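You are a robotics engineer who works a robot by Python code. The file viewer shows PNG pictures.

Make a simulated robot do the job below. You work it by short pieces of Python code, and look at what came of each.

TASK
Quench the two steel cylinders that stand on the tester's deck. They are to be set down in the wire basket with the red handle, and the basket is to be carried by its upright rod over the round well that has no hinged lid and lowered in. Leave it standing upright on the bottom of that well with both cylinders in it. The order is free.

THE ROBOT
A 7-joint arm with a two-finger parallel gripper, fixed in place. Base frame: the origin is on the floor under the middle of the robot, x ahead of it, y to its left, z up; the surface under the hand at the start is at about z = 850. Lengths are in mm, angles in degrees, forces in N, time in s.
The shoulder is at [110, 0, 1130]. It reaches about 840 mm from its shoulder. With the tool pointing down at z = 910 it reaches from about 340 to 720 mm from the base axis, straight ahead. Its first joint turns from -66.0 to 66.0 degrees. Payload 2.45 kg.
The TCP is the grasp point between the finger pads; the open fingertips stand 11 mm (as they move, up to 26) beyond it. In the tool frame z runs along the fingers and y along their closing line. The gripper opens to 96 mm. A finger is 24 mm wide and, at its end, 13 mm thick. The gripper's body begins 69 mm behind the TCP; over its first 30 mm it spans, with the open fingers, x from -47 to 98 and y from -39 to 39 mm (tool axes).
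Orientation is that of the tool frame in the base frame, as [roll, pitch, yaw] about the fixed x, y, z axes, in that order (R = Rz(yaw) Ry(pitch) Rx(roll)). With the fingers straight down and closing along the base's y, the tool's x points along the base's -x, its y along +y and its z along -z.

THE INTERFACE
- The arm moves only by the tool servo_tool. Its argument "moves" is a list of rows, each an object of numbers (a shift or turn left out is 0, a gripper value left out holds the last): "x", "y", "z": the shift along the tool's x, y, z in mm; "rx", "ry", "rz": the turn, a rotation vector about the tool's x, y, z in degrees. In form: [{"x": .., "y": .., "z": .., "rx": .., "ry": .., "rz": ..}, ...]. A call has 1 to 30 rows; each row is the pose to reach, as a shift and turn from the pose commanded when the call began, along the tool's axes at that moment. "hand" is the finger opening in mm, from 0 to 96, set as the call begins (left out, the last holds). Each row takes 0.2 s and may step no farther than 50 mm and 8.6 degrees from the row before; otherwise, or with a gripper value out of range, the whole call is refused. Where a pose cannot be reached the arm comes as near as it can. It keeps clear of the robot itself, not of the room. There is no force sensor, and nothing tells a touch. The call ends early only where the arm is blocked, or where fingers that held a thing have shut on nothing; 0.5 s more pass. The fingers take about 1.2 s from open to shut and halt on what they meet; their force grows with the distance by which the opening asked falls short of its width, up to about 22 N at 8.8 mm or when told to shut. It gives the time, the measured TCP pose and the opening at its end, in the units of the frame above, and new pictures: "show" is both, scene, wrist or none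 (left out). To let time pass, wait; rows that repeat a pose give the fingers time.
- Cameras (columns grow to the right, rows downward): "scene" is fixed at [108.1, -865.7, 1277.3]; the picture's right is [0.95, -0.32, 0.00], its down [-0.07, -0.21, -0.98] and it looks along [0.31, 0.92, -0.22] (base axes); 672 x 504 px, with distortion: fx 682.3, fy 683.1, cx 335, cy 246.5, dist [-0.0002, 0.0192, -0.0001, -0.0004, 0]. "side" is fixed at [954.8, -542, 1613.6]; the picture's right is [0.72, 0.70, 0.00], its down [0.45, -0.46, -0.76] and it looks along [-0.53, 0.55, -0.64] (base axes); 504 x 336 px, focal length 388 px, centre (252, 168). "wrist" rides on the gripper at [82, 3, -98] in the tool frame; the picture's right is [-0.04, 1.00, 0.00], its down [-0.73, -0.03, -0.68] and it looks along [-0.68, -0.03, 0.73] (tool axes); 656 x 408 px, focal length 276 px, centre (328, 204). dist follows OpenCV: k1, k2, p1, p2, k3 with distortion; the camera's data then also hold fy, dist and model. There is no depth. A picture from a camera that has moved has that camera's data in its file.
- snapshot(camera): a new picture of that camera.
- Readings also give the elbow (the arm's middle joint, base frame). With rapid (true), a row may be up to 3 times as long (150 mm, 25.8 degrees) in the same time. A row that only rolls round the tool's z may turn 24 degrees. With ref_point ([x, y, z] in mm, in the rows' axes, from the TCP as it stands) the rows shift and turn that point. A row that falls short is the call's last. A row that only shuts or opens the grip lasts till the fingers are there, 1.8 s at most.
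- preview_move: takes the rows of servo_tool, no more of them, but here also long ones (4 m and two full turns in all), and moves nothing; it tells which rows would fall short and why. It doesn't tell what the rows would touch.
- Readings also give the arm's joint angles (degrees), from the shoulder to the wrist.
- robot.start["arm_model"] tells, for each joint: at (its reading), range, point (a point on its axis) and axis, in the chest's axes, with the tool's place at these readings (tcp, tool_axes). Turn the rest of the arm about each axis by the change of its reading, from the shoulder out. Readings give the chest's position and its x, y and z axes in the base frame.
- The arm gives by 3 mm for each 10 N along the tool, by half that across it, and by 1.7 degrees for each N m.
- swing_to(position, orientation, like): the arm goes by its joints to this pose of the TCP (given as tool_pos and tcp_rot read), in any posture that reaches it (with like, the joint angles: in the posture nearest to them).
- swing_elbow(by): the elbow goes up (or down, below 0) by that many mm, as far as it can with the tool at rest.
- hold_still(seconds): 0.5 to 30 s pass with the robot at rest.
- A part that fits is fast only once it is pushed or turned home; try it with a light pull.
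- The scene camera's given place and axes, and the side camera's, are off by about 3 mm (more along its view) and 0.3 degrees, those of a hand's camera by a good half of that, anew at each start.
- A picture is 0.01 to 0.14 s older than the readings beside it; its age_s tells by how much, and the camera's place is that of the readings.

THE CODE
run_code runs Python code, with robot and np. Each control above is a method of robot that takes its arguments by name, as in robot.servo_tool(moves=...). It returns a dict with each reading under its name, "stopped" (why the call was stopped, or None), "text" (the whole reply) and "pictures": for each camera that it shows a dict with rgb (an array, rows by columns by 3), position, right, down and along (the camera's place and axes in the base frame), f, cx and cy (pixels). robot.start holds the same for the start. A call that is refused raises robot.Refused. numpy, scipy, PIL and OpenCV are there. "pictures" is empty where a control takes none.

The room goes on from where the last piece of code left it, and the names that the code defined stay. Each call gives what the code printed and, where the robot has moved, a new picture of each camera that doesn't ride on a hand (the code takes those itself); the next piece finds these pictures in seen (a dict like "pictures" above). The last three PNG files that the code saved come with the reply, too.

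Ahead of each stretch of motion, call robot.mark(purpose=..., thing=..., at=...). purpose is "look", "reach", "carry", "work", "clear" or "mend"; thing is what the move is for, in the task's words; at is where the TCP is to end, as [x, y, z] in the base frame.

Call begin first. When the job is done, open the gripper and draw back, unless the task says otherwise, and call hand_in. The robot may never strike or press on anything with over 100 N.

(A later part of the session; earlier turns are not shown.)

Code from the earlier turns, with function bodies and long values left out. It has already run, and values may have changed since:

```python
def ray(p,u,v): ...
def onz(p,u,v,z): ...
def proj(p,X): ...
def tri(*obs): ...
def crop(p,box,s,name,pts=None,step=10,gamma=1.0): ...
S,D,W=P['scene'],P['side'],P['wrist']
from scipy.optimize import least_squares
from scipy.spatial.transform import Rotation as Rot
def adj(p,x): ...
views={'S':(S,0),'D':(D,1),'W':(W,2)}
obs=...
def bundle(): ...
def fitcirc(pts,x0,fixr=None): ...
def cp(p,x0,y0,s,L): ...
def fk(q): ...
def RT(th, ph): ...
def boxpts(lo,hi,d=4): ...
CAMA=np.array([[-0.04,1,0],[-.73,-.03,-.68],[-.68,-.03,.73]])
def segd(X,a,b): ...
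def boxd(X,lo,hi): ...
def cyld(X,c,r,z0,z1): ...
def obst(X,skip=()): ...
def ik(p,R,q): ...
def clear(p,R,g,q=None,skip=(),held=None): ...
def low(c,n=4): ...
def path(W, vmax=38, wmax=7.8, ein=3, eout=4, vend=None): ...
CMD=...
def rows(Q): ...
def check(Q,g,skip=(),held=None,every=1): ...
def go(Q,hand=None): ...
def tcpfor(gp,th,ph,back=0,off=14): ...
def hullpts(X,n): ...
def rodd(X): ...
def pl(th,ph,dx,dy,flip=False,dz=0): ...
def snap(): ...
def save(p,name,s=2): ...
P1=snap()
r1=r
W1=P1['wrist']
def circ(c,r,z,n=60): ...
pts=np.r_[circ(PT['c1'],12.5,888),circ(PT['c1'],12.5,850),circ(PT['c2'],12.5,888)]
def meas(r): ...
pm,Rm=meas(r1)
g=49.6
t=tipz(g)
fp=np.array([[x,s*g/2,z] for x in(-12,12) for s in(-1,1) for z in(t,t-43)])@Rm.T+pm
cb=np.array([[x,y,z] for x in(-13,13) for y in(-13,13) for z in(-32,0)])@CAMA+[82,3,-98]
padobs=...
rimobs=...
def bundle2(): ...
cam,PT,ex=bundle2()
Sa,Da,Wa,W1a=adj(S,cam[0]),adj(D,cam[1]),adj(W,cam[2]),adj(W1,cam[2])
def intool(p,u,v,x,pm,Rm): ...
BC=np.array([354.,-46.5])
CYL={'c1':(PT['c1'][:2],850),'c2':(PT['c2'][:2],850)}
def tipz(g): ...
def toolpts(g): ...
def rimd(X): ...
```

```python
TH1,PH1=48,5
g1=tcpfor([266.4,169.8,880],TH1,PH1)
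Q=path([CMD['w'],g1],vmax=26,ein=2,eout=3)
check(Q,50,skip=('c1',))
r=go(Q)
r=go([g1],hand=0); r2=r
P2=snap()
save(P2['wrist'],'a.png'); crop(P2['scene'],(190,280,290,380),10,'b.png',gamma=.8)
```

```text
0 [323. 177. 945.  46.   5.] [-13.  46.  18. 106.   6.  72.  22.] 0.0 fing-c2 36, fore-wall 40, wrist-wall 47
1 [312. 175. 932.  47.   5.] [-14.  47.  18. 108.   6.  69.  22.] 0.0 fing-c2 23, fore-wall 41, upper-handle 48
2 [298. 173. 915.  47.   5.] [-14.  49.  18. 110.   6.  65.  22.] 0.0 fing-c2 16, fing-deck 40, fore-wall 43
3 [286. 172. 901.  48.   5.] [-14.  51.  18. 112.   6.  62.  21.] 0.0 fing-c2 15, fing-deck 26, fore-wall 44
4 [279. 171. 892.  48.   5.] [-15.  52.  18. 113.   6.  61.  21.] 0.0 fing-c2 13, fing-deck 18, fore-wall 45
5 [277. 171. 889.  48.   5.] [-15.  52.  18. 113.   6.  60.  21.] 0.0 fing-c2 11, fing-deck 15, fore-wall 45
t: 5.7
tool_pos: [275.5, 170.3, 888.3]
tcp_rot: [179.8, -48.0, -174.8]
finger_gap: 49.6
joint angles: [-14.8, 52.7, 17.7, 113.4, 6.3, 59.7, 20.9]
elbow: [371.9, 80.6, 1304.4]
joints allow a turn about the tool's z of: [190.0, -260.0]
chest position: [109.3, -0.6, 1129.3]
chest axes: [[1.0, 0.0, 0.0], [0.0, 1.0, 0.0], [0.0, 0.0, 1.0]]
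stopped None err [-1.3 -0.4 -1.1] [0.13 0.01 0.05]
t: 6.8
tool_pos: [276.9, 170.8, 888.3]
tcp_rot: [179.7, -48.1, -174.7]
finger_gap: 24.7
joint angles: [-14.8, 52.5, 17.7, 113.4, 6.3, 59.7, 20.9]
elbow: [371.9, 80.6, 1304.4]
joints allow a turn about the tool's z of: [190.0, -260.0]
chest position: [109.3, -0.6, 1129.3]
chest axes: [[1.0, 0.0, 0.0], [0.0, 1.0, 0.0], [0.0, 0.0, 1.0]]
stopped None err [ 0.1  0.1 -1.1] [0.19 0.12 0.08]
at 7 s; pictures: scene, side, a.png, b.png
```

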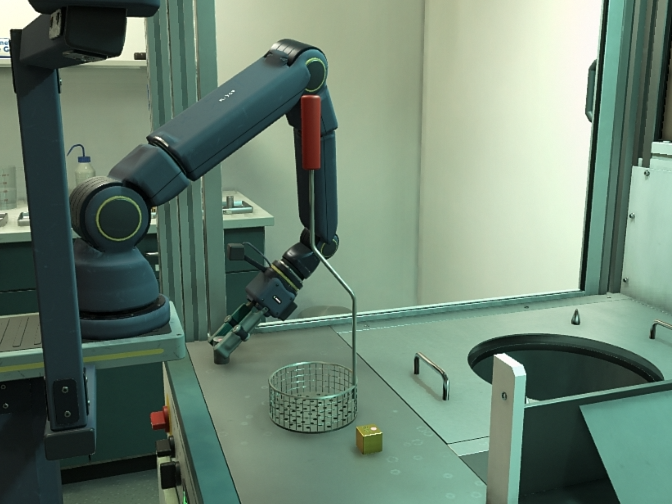

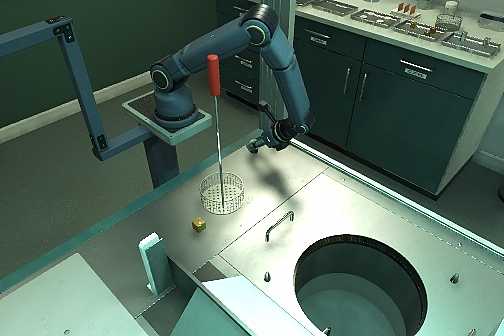

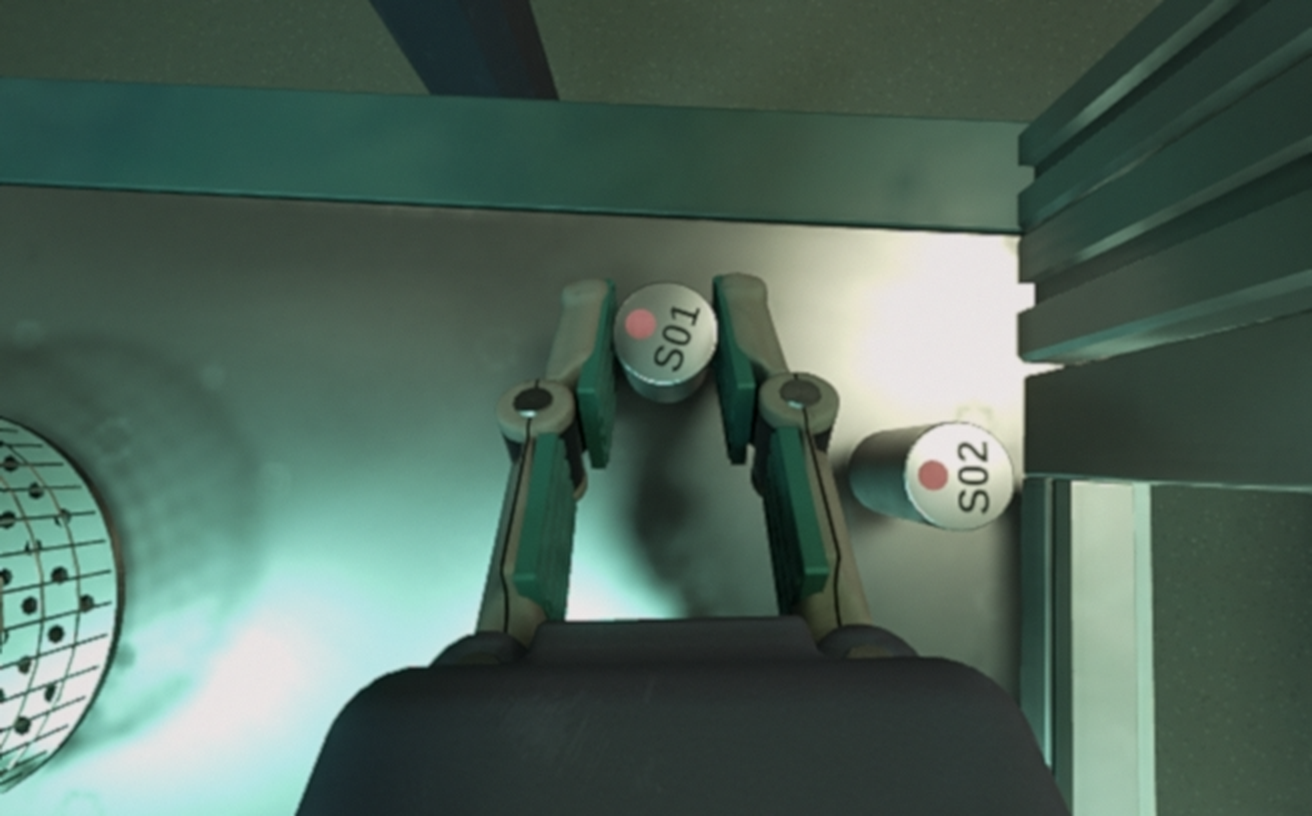

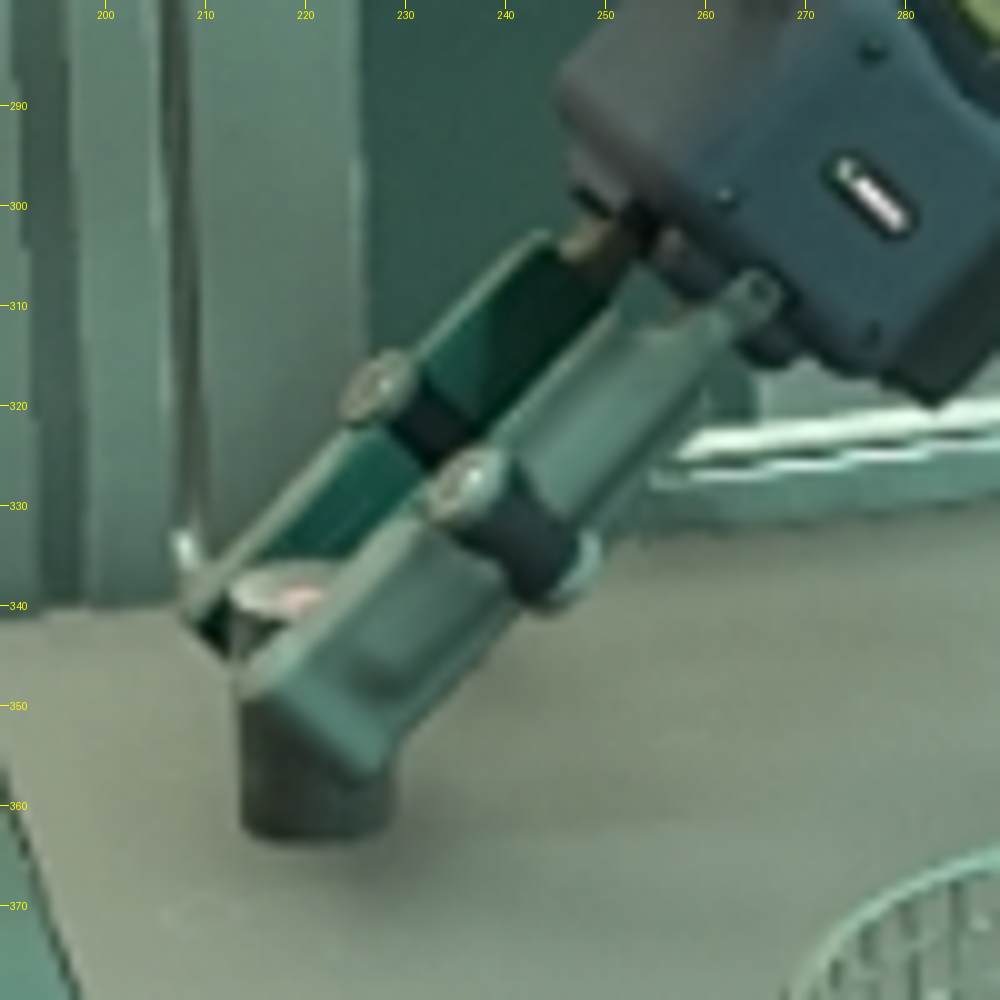

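```python
def heldpts(th,h=30,off=14):
    R=RT(th,0); X=np.concatenate([circ((0,0),12.5,z,24) for z in np.linspace(-h,38-h,8)]+[circ((0,0),rr,-h,16) for rr in (3,6,9)])
    return X@R+[0,0,off]
def bk(a,z,th,ph,l=0):
    e=np.array([np.cos(np.radians(ph)),np.sin(np.radians(ph))]); n=np.array([-e[1],e[0]])
    return tcpfor([*(BC+a*e+l*n),z],th,ph)
del CYL['c1']
PHB=52
Q=path([CMD['w'],tcpfor([272,163,910],48,7),tcpfor([345,50,952],48,36),bk(32,945,48,PHB),bk(2,928,48,PHB)],vmax=34,wmax=7)
check(Q,25,held=heldpts(48))
print(robot.preview_move(moves=rows(Q)+rows([bk(-15,900,48,PHB),bk(-23,883,48,PHB)]))['text'])
```

```text
0 [277. 170. 896.  48.   5.] [-15.  51.  18. 113.   6.  61.  21.] 0.0 held-deck 6, fing-deck 20, fing-c2 24
1 [280. 167. 911.  48.   6.] [-14.  49.  18. 114.   6.  63.  21.] 0.0 held-deck 22, fing-c2 36, fing-deck 36
2 [291. 154. 931.  48.  10.] [-14.  46.  18. 113.   3.  68.  19.] 0.0 held-deck 42, fore-wall 48, upper-handle 49
3 [307. 131. 944.  48.  16.] [-13.  45.  17. 111.  -2.  73.  15.] 0.0 upper-handle 49, fore-wall 54, held-deck 54
4 [323. 107. 952.  48.  23.] [-12.  44.  17. 110.  -7.  76.  11.] 0.0 upper-handle 48, fore-wall 61, fore-handle 61
5 [338.  83. 958.  48.  29.] [-11.  43.  16. 109. -12.  78.   7.] 0.0 upper-handle 46, fing-rim 55, held-rim 58
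6 [352.  58. 961.  48.  35.] [-10.  43.  15. 109. -17.  79.   2.] 0.0 held-rim 35, fing-rim 41, upper-handle 44
7 [364.  35. 961.  48.  42.] [-10.  42.  14. 110. -23.  78.  -2.] 0.0 held-rim 22, fing-rim 36, upper-handle 43
8 [374.  12. 959.  48.  48.] [ -9.  42.  14. 111. -29.  76.  -6.] 0.0 held-rim 20, fing-rim 34, upper-handle 41
9 [380. -14. 954.  48.  52.] [ -7.  42.  12. 113. -33.  74.  -9.] 0.0 held-rim 21, fing-rod 32, fing-rim 34
10 [372. -29. 946.  48.  52.] [ -6.  42.  11. 116. -35.  71.  -9.] 0.0 fing-rod 25, cam-rod 28, fore-handle 30
11 [364. -35. 939.  48.  52.] [ -6.  42.  11. 118. -35.  69.  -8.] 0.0 cam-rod 19, fore-handle 27, fing-rod 28
12 [362. -37. 937.  48.  52.] [ -5.  42.  11. 118. -36.  68.  -7.] 0.0 cam-rod 16, fore-handle 26, fing-rod 29
every row is in reach
at 7 s; pictures: scene, side
```

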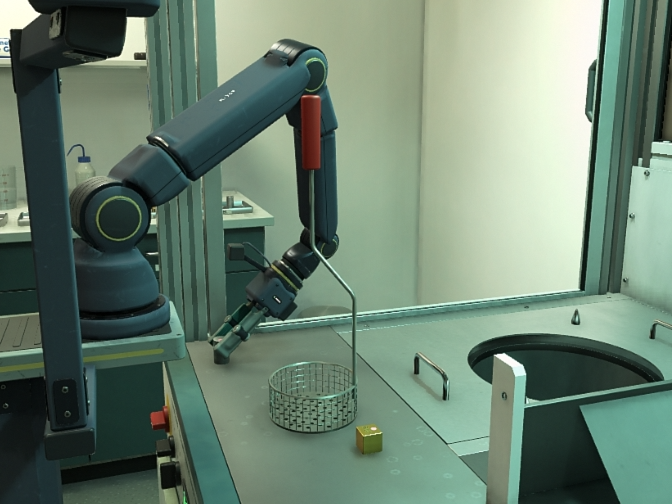

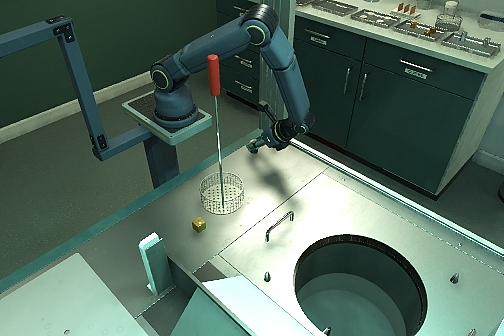

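```python
PHB=55
Q=path([CMD['w'],tcpfor([272,163,910],48,7),tcpfor([340,55,950],48,37),bk(34,944,48,53),bk(10,930,48,PHB)],vmax=34,wmax=7)
robot.mark(purpose='carry',thing='steel cylinder',at=[float(v) for v in bk(-23,883,48,PHB)[:3].round()])
r3=go(Q)
P3=snap(); W3a=adj(P3['wrist'],cam[2])
crop(P3['wrist'],(150,0,510,320),4,'a.png',proj(W3a,np.r_[circ(BC,58.3,896.5,120),circ(BC,58,853,120)]))
crop(P3['scene'],(250,220,450,450),5,'b.png',gamma=.8)
```

```text
t: 9.6
tool_pos: [365.7, -30.7, 937.7]
tcp_rot: [179.7, -48.2, -124.9]
finger_gap: 24.7
joint angles: [-6.3, 42.3, 11.8, 118.2, -37.0, 68.8, -7.7]
elbow: [347.4, 33.8, 1349.5]
joints allow a turn about the tool's z of: [240.0, -190.0]
chest position: [109.3, -0.6, 1129.3]
chest axes: [[1.0, 0.0, 0.0], [0.0, 1.0, 0.0], [0.0, 0.0, 1.0]]
stopped None err [-0.  -0.9 -1.7] [-0.05  0.28 -0.12]
at 10 s; pictures: scene, side, a.png, b.png
```

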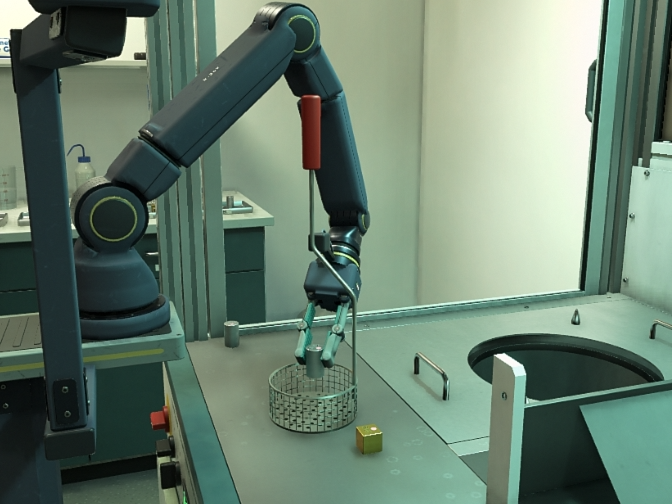

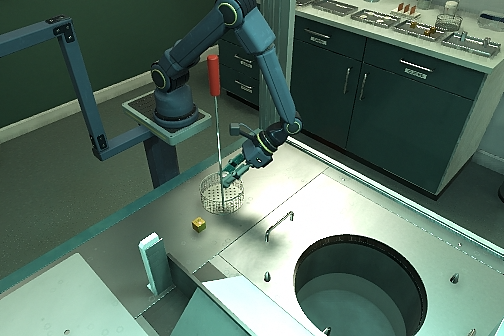

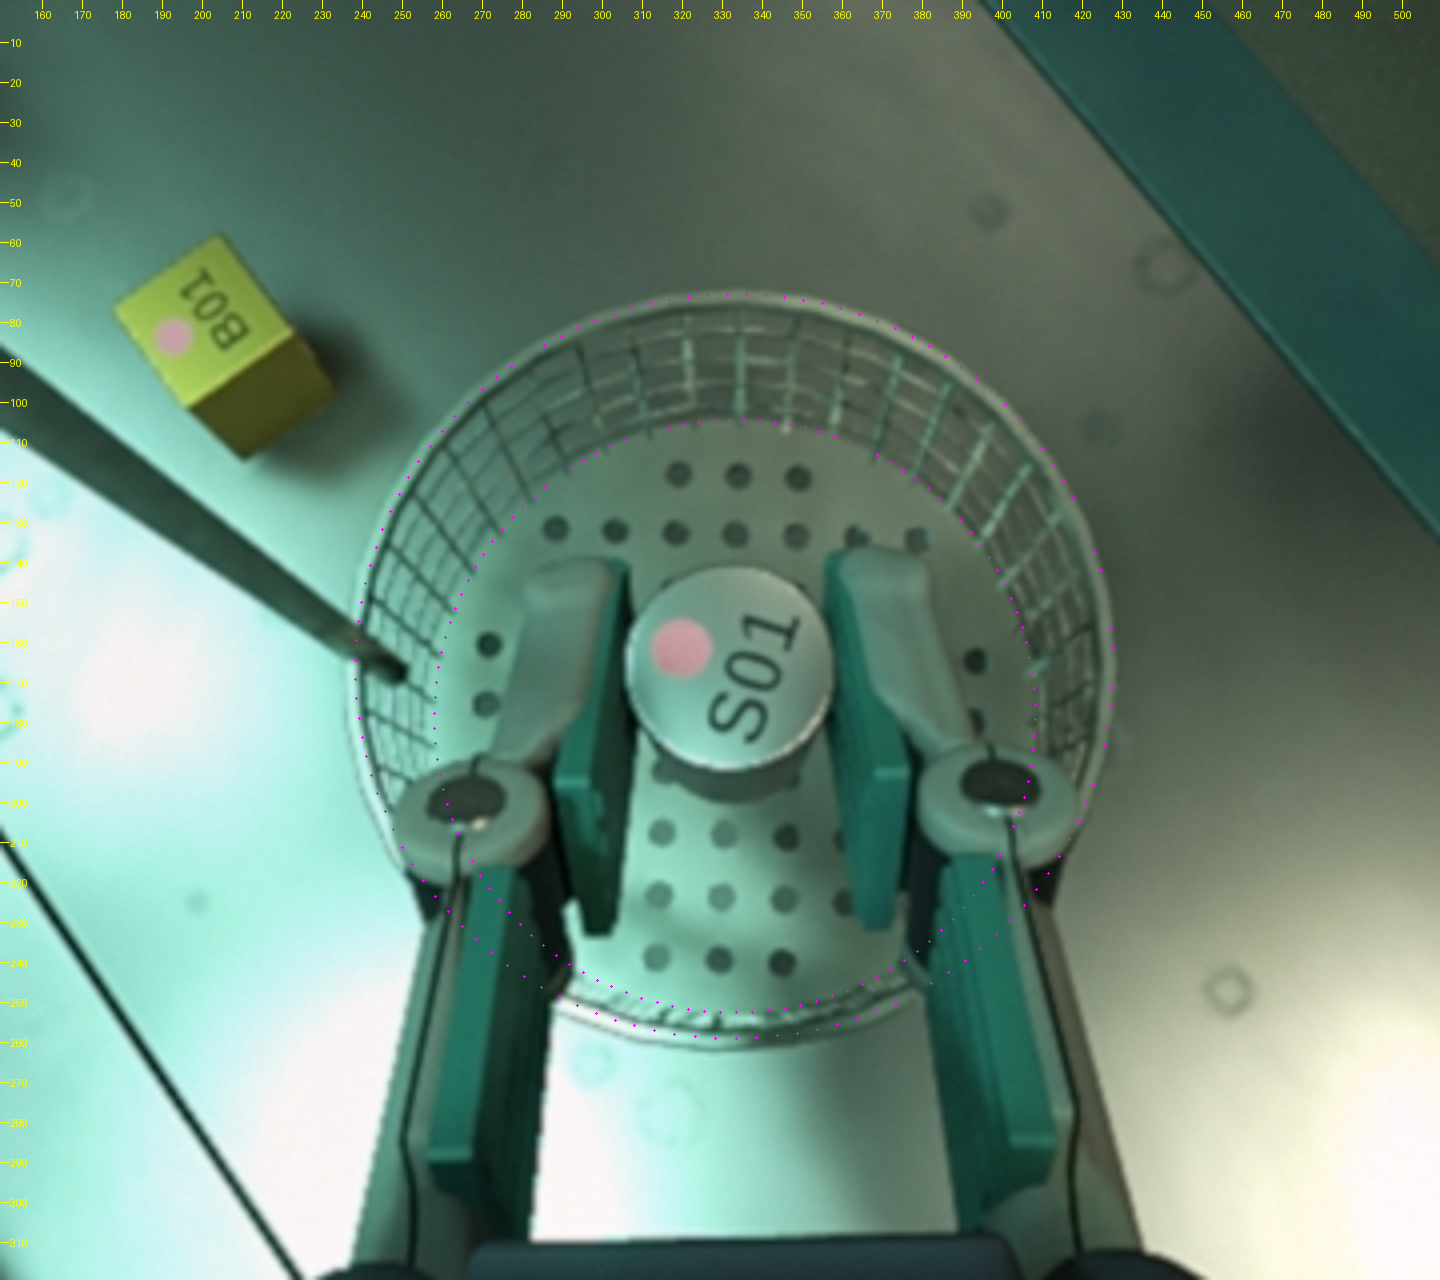

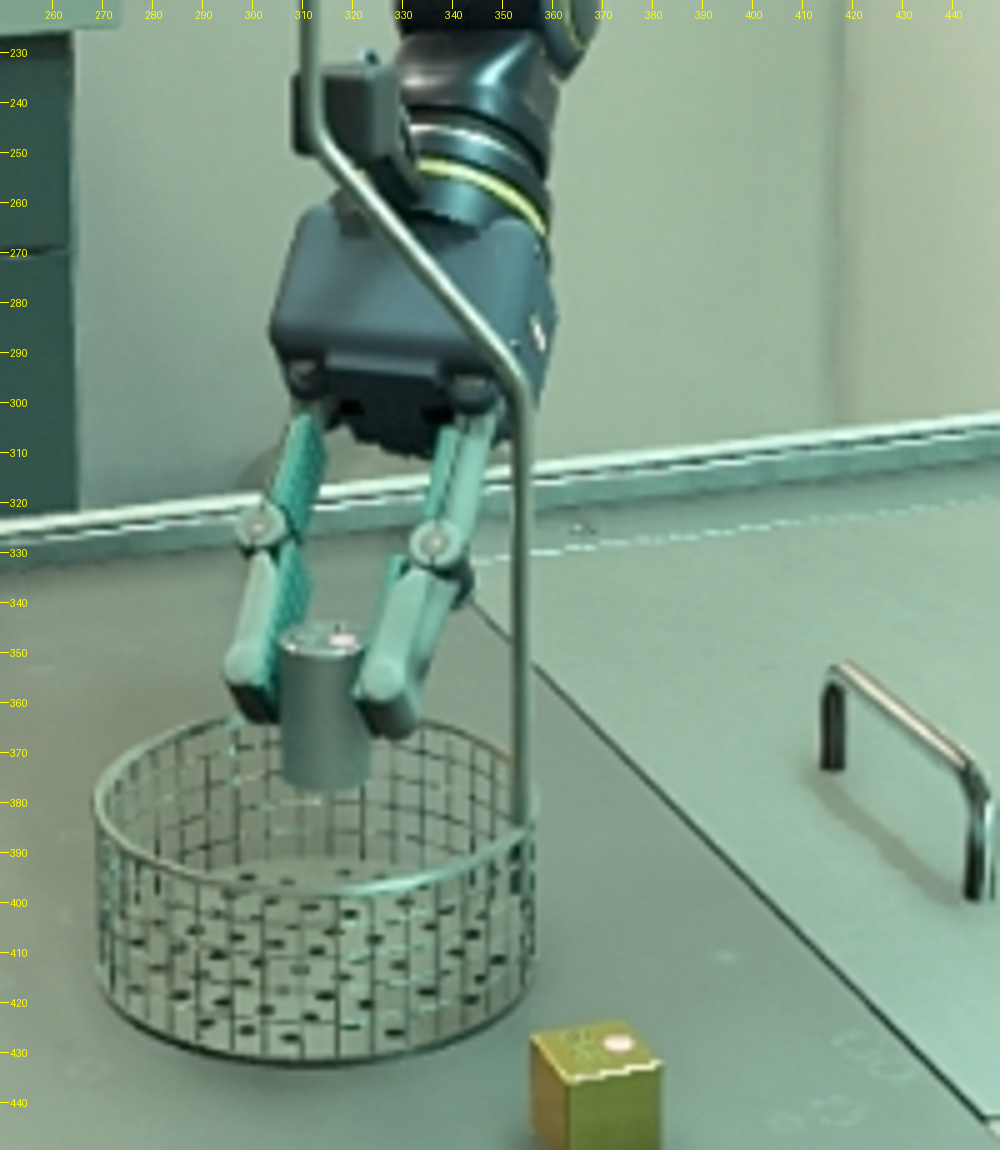

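```python
BC=np.array([354.6,-46.2])
Q=path([CMD['w'],bk(1,908,48,PHB),bk(-20,891,48,PHB),bk(-23,882.4,48,PHB)],vmax=15,ein=2,eout=4)
check(Q,25,held=heldpts(48),skip=('deck',))
r4=go(Q)
P4=snap(); W4a=adj(P4['wrist'],cam[2])
crop(P4['wrist'],(150,40,510,360),4,'a.png',proj(W4a,np.r_[circ(BC,58.3,896.5,120),circ(BC,58,852,120)]))
crop(P4['scene'],(250,220,450,450),5,'b.png',gamma=.8)
```

```text
0 [365. -30. 935.  48.  55.] [ -7.  43.  12. 118. -37.  68.  -7.] 0.0 cam-rod 23, fing-rod 28, fore-handle 31
1 [363. -34. 924.  48.  55.] [ -7.  44.  11. 119. -38.  67.  -6.] 0.0 cam-rod 20, upper-handle 28, fing-rod 28
2 [358. -41. 912.  48.  55.] [ -6.  46.  10. 120. -40.  64.  -5.] 0.0 cam-rod 13, fing-rim 22, upper-handle 23
3 [352. -50. 905.  48.  55.] [ -6.  46.   9. 121. -41.  62.  -4.] 0.0 cam-rod 6, fing-rim 17, upper-handle 19
4 [349. -55. 899.  48.  55.] [ -6.  47.   9. 122. -42.  61.  -4.] 0.0 cam-rod 9, fing-rim 12, upper-handle 16
5 [348. -56. 894.  48.  55.] [ -6.  48.   9. 122. -42.  60.  -3.] 0.0 fing-rim 10, cam-rod 13, upper-handle 14
6 [347. -57. 892.  48.  55.] [ -6.  48.   8. 122. -43.  60.  -3.] 0.0 fing-rim 10, upper-handle 14, cam-rod 14
t: 11.2
tool_pos: [345.0, -57.3, 893.1]
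tcp_rot: [179.7, -48.3, -125.0]
finger_gap: 24.7
joint angles: [-5.5, 48.4, 8.2, 121.7, -42.3, 59.8, -3.3]
elbow: [369.7, 30.5, 1324.3]
joints allow a turn about the tool's z of: [250.0, -190.0]
chest position: [109.3, -0.6, 1129.3]
chest axes: [[1.0, 0.0, 0.0], [0.0, 1.0, 0.0], [0.0, 0.0, 1.0]]
stopped None err [-2.4 -0.8  1.3] [-0.13  0.34 -0.22]
at 11 s; pictures: scene, side, a.png, b.png
```

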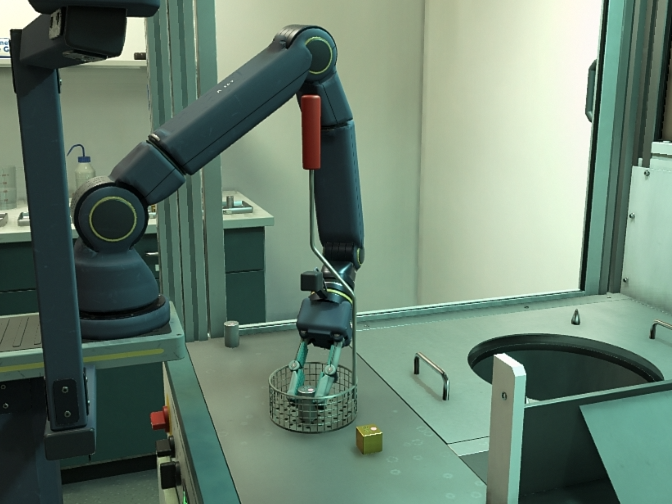

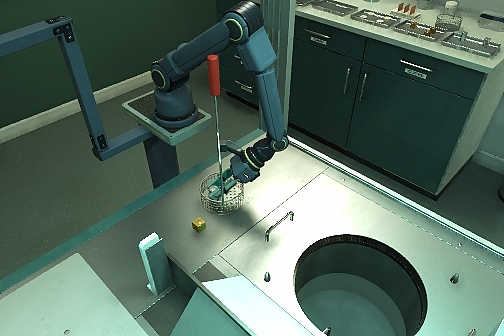

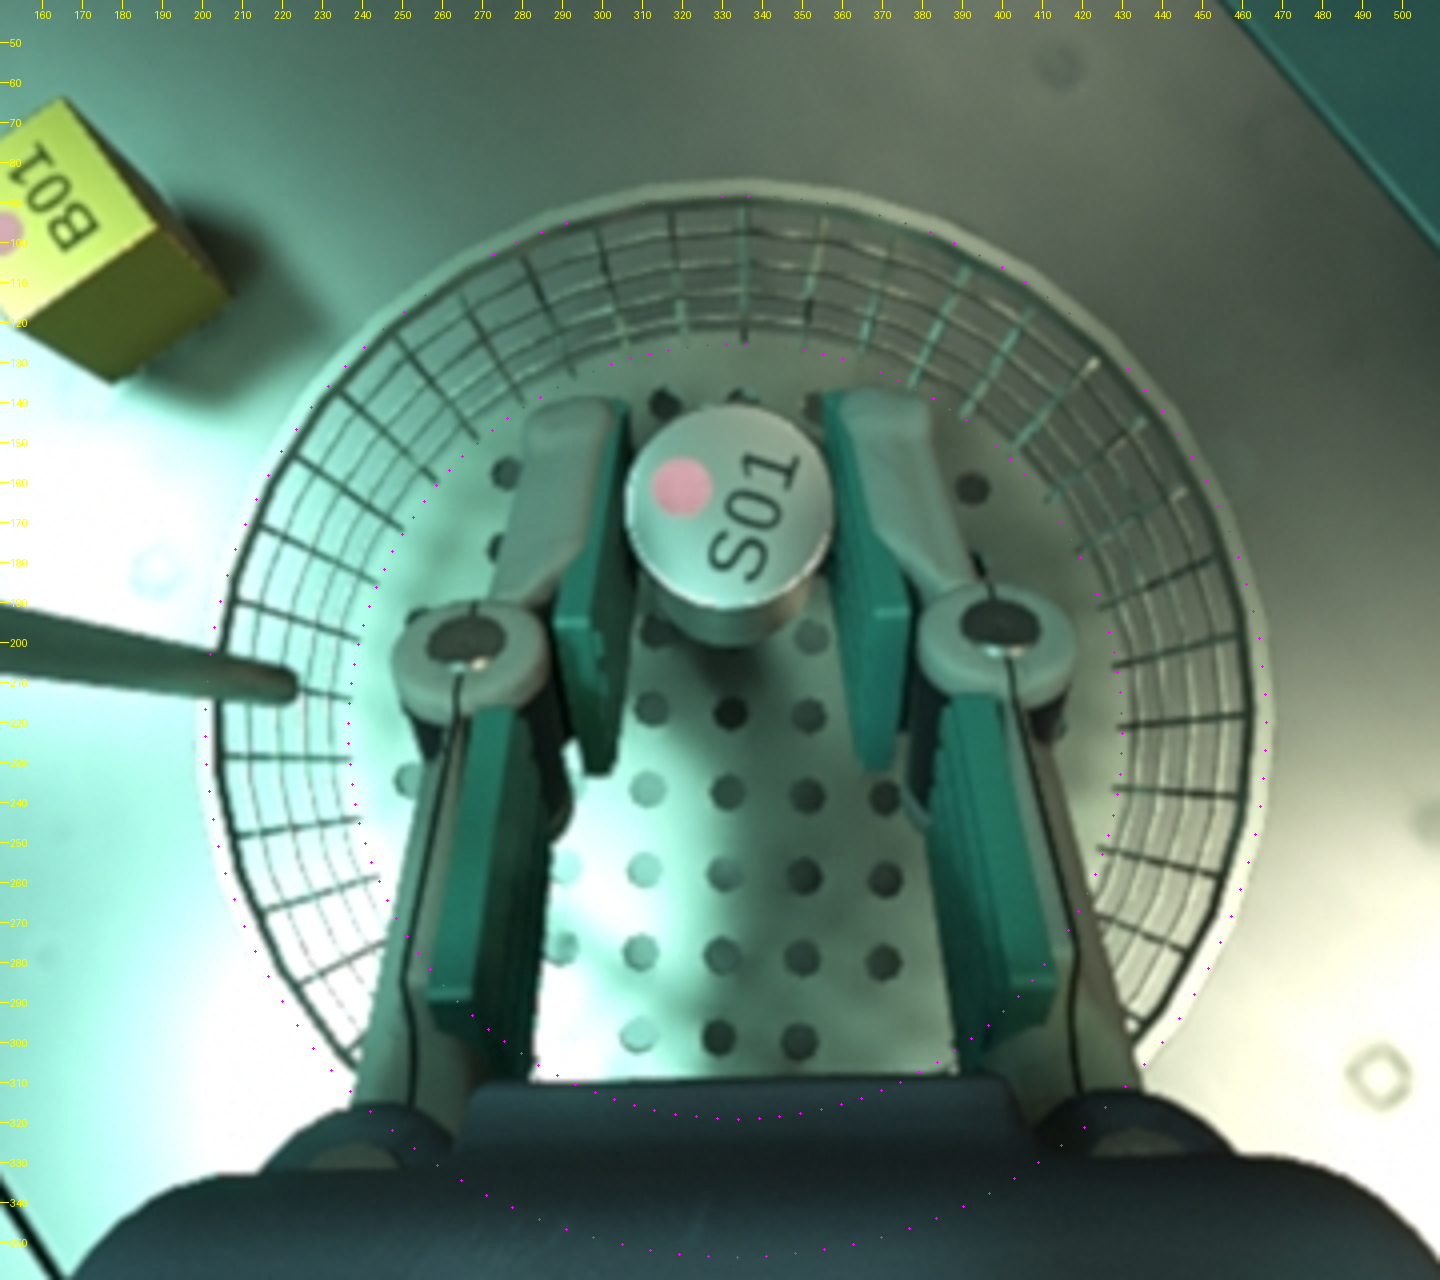

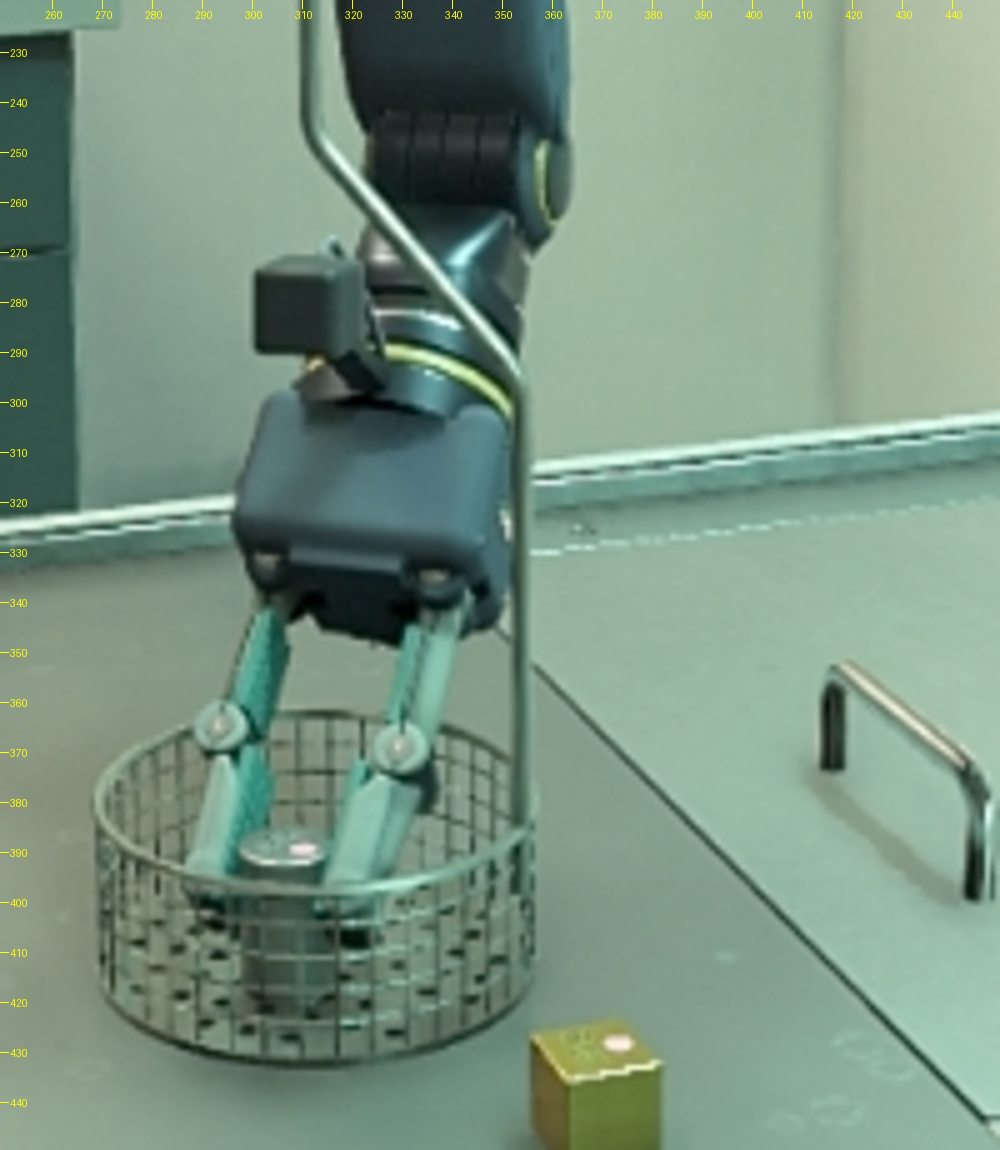

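```python
h3=[(739,475),(656,958),(720,960),(782,963),(659,895),(722,897),(784,899),(662,832),(724,834),(787,837),(555,529),(917,539),(679,474)]
h4=[(740,406),(638,1035),(718,1038),(799,1042),(640,952),(722,955),(802,958),(644,870),(725,873),(804,877),(509,474),(972,489),(666,405)]
for a,b in zip(h3,h4):
    print(tri(cp(W3a,150,0,4,[a])[0],cp(W4a,150,40,4,[b])[0]))
for rr in (r1,r2,r3,r4): print(rr['tool_pos'],fk(np.array(rr['joint angles']))[0].round(1))
for z in (850,852,854,856):
    print(z,[np.linalg.norm(onz(*cp(Wx,150,y0,4,[h[10]])[0],z)-onz(*cp(Wx,150,y0,4,[h[11]])[0],z)).round(2)/6 for Wx,y0,h in((W3a,0,h3),(W4a,40,h4))])
# cylinder top in the scene picture
pm,Rm=meas(r4); gp=pm+14*Rm[:,2]; print(gp)
crop(P4['scene'],(280,375,335,440),16,'a.png',proj(Sa,np.r_[circ(gp,12.5,890,30),circ(gp,12.5,852,30),circ(BC,58.3,850,200)]),gamma=.8)
```

```text
(array([323.6, -85.5, 846.4]), [0.1, 0.1])
(array([394.6, -16.9, 846.9]), [0.2, 0.2])
(array([385. ,  -9.3, 847.1]), [0.0, 0.0])
(array([375.6,  -1.6, 847. ]), [0.0, 0.0])
(array([387. , -26.5, 846.9]), [0.1, 0.1])
(array([377.3, -18.7, 847.1]), [0.1, 0.1])
(array([367.8, -11.2, 847.3]), [0.1, 0.1])
(array([379.2, -36. , 847.4]), [0.1, 0.1])
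(array([369.6, -28.3, 847.7]), [0.2, 0.2])
(array([360.2, -20.6, 847.6]), [0.0, 0.0])
(array([ 359.7, -100.3,  842.7]), [0.1, 0.1])
(array([303.8, -52.5, 849.5]), [0.2, 0.2])
(array([333. , -92.9, 846.4]), [0.1, 0.1])
[326.4, 177.1, 950.0] [325.8 176.5 949. ]
[276.9, 170.8, 888.3] [276.1 170.2 888. ]
[365.7, -30.7, 937.7] [365.1 -31.1 937.6]
[345.0, -57.3, 893.1] [346.1 -57.8 892. ]
850 [np.float64(12.001666666666667), np.float64(11.969999999999999)]
852 [np.float64(11.89), np.float64(11.828333333333333)]
854 [np.float64(11.778333333333334), np.float64(11.685)]
856 [np.float64(11.665), np.float64(11.543333333333335)]
[338.94447853 -65.82038018 883.7869027 ]
at 11 s; pictures: a.png
```

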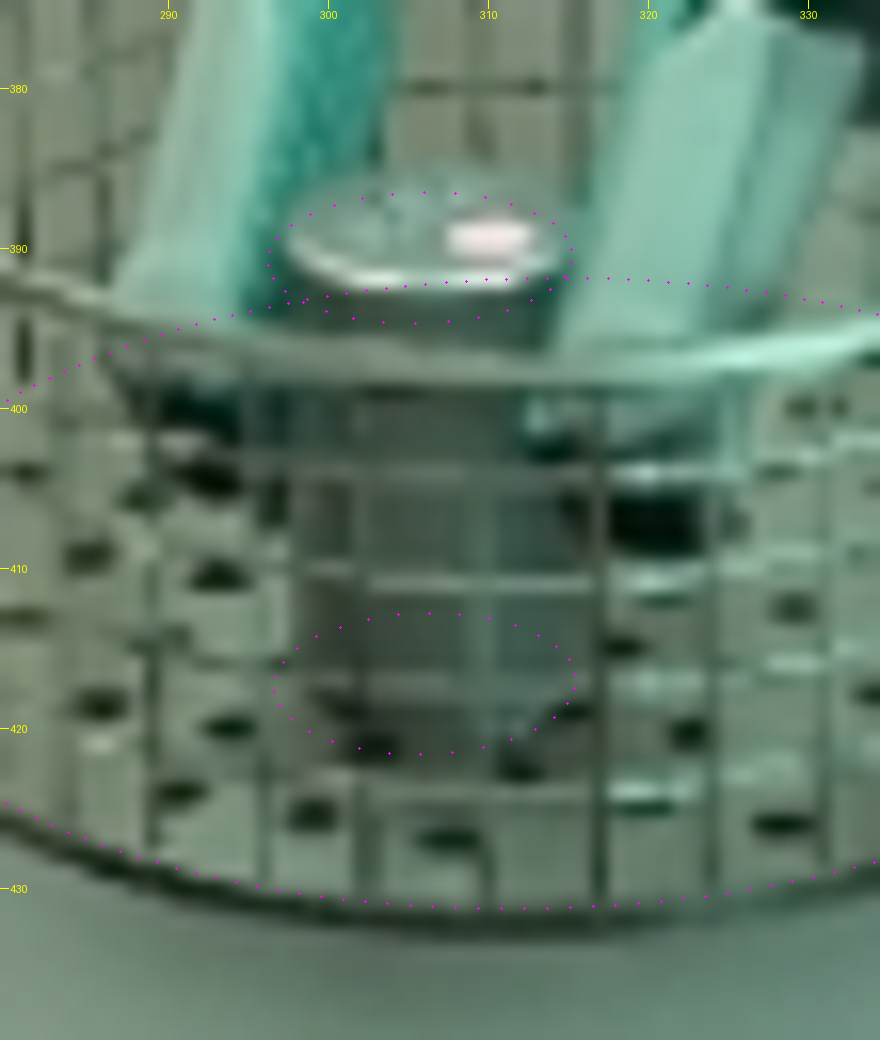

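```python
robot.mark(purpose='clear',thing='steel cylinder',at=[float(v) for v in CMD['p'].round()])
r5=go([CMD['w']],hand=38)
P5=snap(); W5a=adj(P5['wrist'],cam[2])
crop(P5['wrist'],(150,40,510,360),3,'a.png')
CYL['c1']=(np.array([340.3,-65.3]),853)
W2a=adj(P2['wrist'],cam[2]); print('c2 from P2',onz(W2a,959/2-.5,475/2-.5,888),PT['c2'])
C2=np.array([295.4,237.5]); TH2,PH2=39,-42
pre2=tcpfor([*C2,886],TH2,PH2,back=45)
Q=path([CMD['w'],bk(-2,896,48,PHB),bk(22,930,47,53),tcpfor([362,60,960],43,20),tcpfor([345,165,955],40,-28),pre2],vmax=32,wmax=7.8,ein=4)
check(Q,38)
g2=tcpfor([*C2,880],TH2,PH2); print(low(clear(g2[:3],RT(*g2[3:]),38,None,skip=('c2',))))
```

```text
t: 12.2
tool_pos: [345.6, -57.4, 891.3]
tcp_rot: [179.5, -48.1, -124.6]
finger_gap: 38.5
joint angles: [-5.6, 48.7, 8.1, 121.9, -42.7, 59.4, -3.1]
elbow: [369.1, 28.8, 1321.1]
joints allow a turn about the tool's z of: [250.0, -190.0]
chest position: [109.3, -0.6, 1129.3]
chest axes: [[1.0, 0.0, 0.0], [0.0, 1.0, 0.0], [0.0, 0.0, 1.0]]
stopped None err [-1.8 -0.9 -0.5] [0.11 0.33 0.03]
c2 from P2 [295.26087415 238.43120428 888.        ] [295.41952037 237.30024743 887.88469954]
0 [350. -53. 894.  48.  55.] [ -6.  48.   9. 121. -42.  60.  -3.] 0.0 fing-c1 6, fing-rim 10, cam-rod 13
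1 [356. -44. 900.  48.  55.] [ -6.  48.  10. 120. -41.  62.  -4.] 0.0 fing-c1 6, fing-rim 12, cam-rod 13
2 [365. -34. 915.  48.  55.] [ -7.  46.  11. 118. -38.  66.  -6.] 0.0 fing-c1 17, fing-rim 18, fing-rod 21
3 [374. -21. 939.  47.  53.] [ -6.  43.  12. 116. -35.  70.  -8.] 0.0 fing-rod 23, fing-rim 24, fore-handle 32
4 [374.   2. 954.  46.  46.] [ -6.  41.  14. 113. -29.  74.  -6.] 0.0 fing-rim 29, fore-handle 37, upper-handle 38
5 [373.  21. 962.  45.  39.] [ -6.  41.  14. 110. -23.  76.  -4.] 0.0 fore-handle 37, fing-rim 37, upper-handle 38
6 [372.  39. 967.  44.  31.] [ -6.  41.  14. 108. -17.  77.  -0.] 0.0 fore-handle 37, upper-handle 37, fing-rim 42
7 [371.  55. 970.  43.  23.] [ -5.  40.  14. 107. -12.  78.   4.] 0.0 fore-handle 36, upper-handle 37, fing-rim 47
8 [370.  72. 970.  43.  16.] [ -5.  41.  14. 106.  -7.  77.   8.] 0.0 fore-handle 35, upper-handle 36, fing-rim 53
9 [369.  87. 970.  42.   8.] [ -4.  40.  14. 106.  -2.  76.  12.] 0.0 fore-handle 33, upper-handle 35, fing-rim 61
10 [367. 102. 970.  42.   0.] [ -4.  40.  14. 107.   3.  74.  16.] 0.0 fore-handle 31, upper-handle 36, fing-rim 71
11 [364. 115. 969.  41.  -7.] [ -3.  39.  14. 108.   7.  72.  19.] 0.0 fore-handle 29, upper-handle 37, fore-rod 81
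12 [361. 130. 968.  41. -15.] [ -3.  38.  14. 110.  12.  69.  23.] 0.0 fore-handle 27, upper-handle 40, fore-rod 78
13 [357. 147. 967.  40. -23.] [ -3.  37.  14. 113.  17.  65.  27.] 0.0 fore-handle 27, upper-handle 44, fore-rod 75
14 [351. 167. 964.  40. -30.] [ -3.  36.  15. 116.  23.  59.  30.] 0.0 fore-handle 29, upper-handle 49, fore-rod 74
15 [339. 188. 952.  39. -36.] [ -4.  36.  16. 120.  28.  52.  32.] 0.0 fore-handle 32, upper-handle 50, fing-wall 56
16 [330. 202. 941.  39. -40.] [ -5.  37.  17. 123.  32.  47.  33.] 0.0 fore-handle 35, fing-c2 41, fing-wall 43
17 [325. 210. 934.  39. -41.] [ -5.  38.  18. 124.  34.  44.  33.] 0.0 fing-c2 32, fing-wall 35, fore-handle 37
18 [323. 213. 932.  39. -42.] [ -5.  38.  19. 124.  35.  43.  33.] 0.0 fing-c2 29, fing-wall 32, fore-handle 37
fing-wall 11, fing-deck 14, cam-wall 29, body-wall 39
at 12 s; pictures: scene, side, a.png
```

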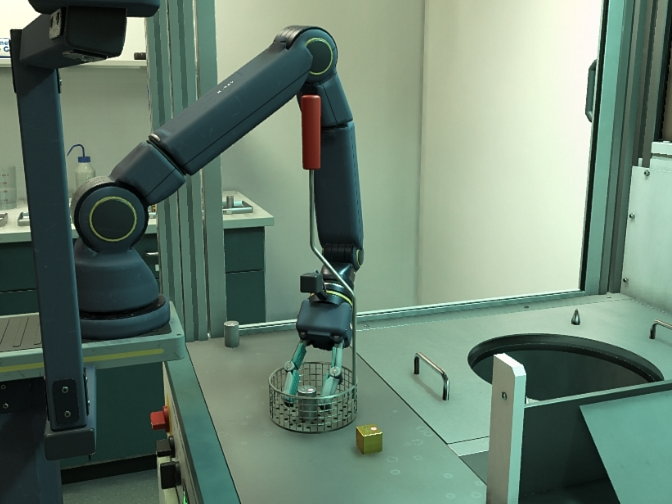

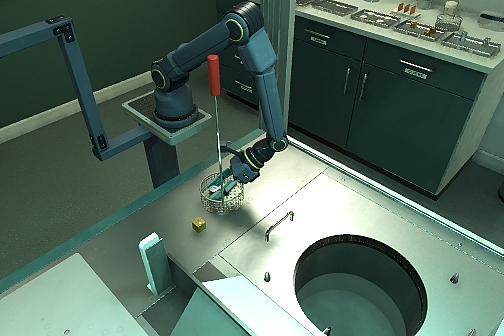

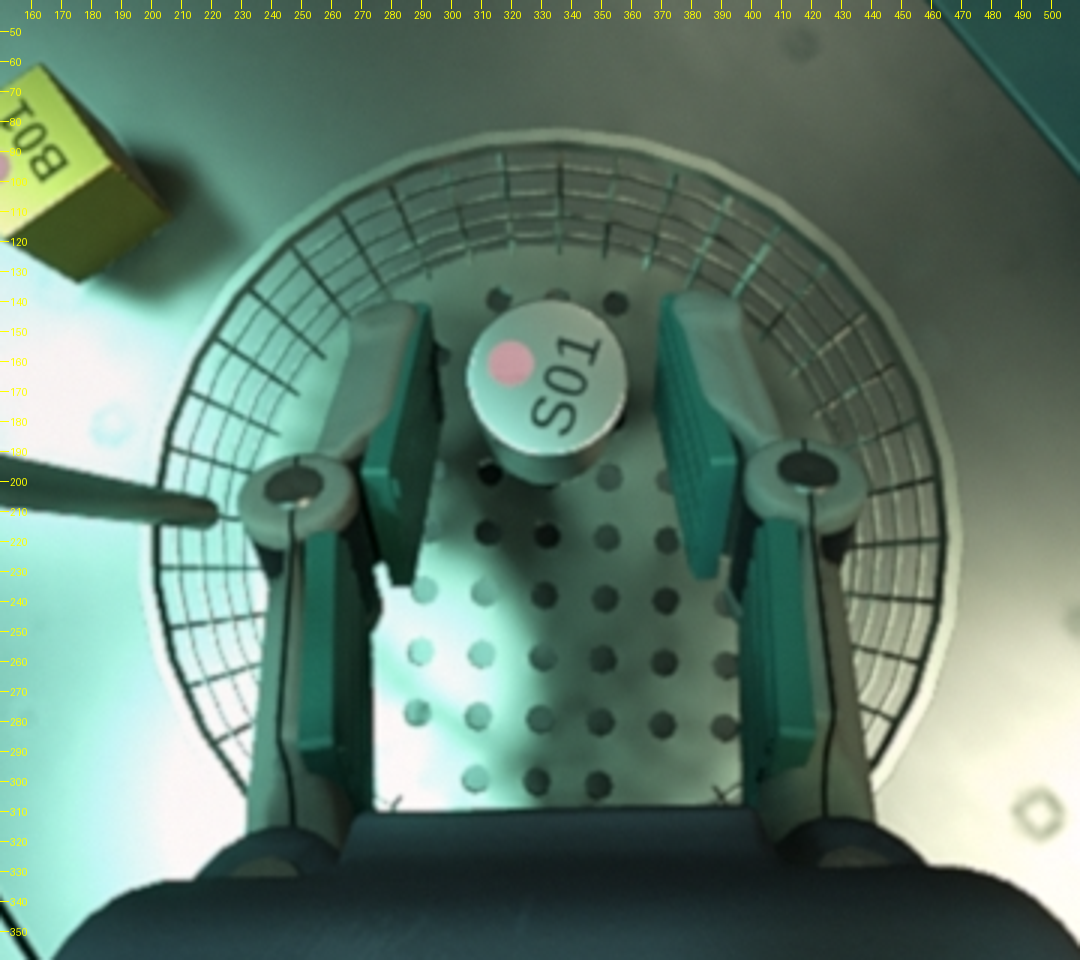

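```python
C2=np.array([295.6,237.9]); TH2,PH2=39,-43
g2=tcpfor([C2[0]+.5,C2[1],880.5],TH2,PH2)
Q=path([CMD['w'],bk(-2,896,48,PHB),bk(22,930,47,53),tcpfor([362,65,958],43,18),tcpfor([348,165,955],40,-31),tcpfor([*C2,888],TH2,PH2,back=32),g2],vmax=30,wmax=7.8,ein=4,eout=5)
check(Q,38,every=2)
pv=robot.preview_move(moves=rows(Q))['text']; print(pv)
if pv.startswith('every'):
    robot.mark(purpose='reach',thing='steel cylinder',at=[float(v) for v in g2[:3].round()])
    r6=go(Q)
    P6=snap(); W6a=adj(P6['wrist'],cam[2])
    crop(P6['wrist'],(150,40,510,360),3,'a.png',proj(W6a,circ(C2,12.5,888)))
    crop(P6['scene'],(190,260,300,370),9,'b.png',gamma=.8)
```

```text
0 [350. -53. 894.  48.  55.] [ -6.  48.   9. 121. -42.  60.  -3.] 0.0 fing-c1 6, fing-rim 10, cam-rod 13
2 [364. -35. 913.  48.  55.] [ -7.  46.  11. 118. -39.  65.  -6.] 0.0 fing-c1 15, fing-rim 17, cam-rod 21
4 [374.  -1. 951.  46.  48.] [ -6.  41.  13. 113. -30.  73.  -7.] 0.0 fing-rim 26, fore-handle 36, upper-handle 37
6 [373.  36. 964.  44.  33.] [ -6.  41.  14. 108. -18.  77.  -1.] 0.0 upper-handle 36, fore-handle 37, fing-rim 39
8 [371.  69. 968.  43.  17.] [ -5.  41.  14. 106.  -8.  78.   7.] 0.0 upper-handle 35, fore-handle 35, fing-rim 50
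10 [369.  97. 968.  42.   2.] [ -4.  40.  14. 106.   1.  75.  15.] 0.0 fore-handle 31, upper-handle 33, fing-rim 67
12 [365. 122. 967.  41. -13.] [ -2.  39.  14. 109.  11.  70.  22.] 0.0 fore-handle 25, upper-handle 36, fore-rod 76
14 [358. 152. 966.  40. -28.] [ -2.  36.  14. 115.  21.  62.  29.] 0.0 fore-handle 23, upper-handle 45, fore-rod 70
16 [334. 197. 946.  39. -40.] [ -4.  36.  17. 123.  32.  49.  33.] 0.0 fore-handle 33, fing-wall 47, fing-c2 49
18 [312. 224. 915.  39. -43.] [ -6.  41.  20. 126.  38.  38.  32.] 0.0 fing-c2 9, fing-wall 21, fing-deck 38
20 [303. 231. 894.  39. -43.] [ -7.  45.  21. 126.  39.  34.  30.] 0.0 fing-c2 5, fing-wall 13, fing-deck 17
21 [303. 232. 891.  39. -43.] [ -7.  45.  21. 126.  40.  34.  30.] 0.0 fing-c2 6, fing-wall 11, fing-deck 15
every row is in reach
t: 16.9
tool_pos: [302.1, 231.3, 889.7]
tcp_rot: [-179.7, -39.2, 137.0]
finger_gap: 38.5
joint angles: [-6.5, 45.8, 21.7, 126.0, 38.9, 33.3, 30.1]
elbow: [356.2, 40.8, 1333.4]
joints allow a turn about the tool's z of: [160.0, -300.0]
chest position: [109.3, -0.6, 1129.3]
chest axes: [[1.0, 0.0, 0.0], [0.0, 1.0, 0.0], [0.0, 0.0, 1.0]]
stopped None err [-0.4 -0.6 -1.7] [-0.03  0.31  0.19]
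at 17 s; pictures: scene, side, a.png, b.png
```

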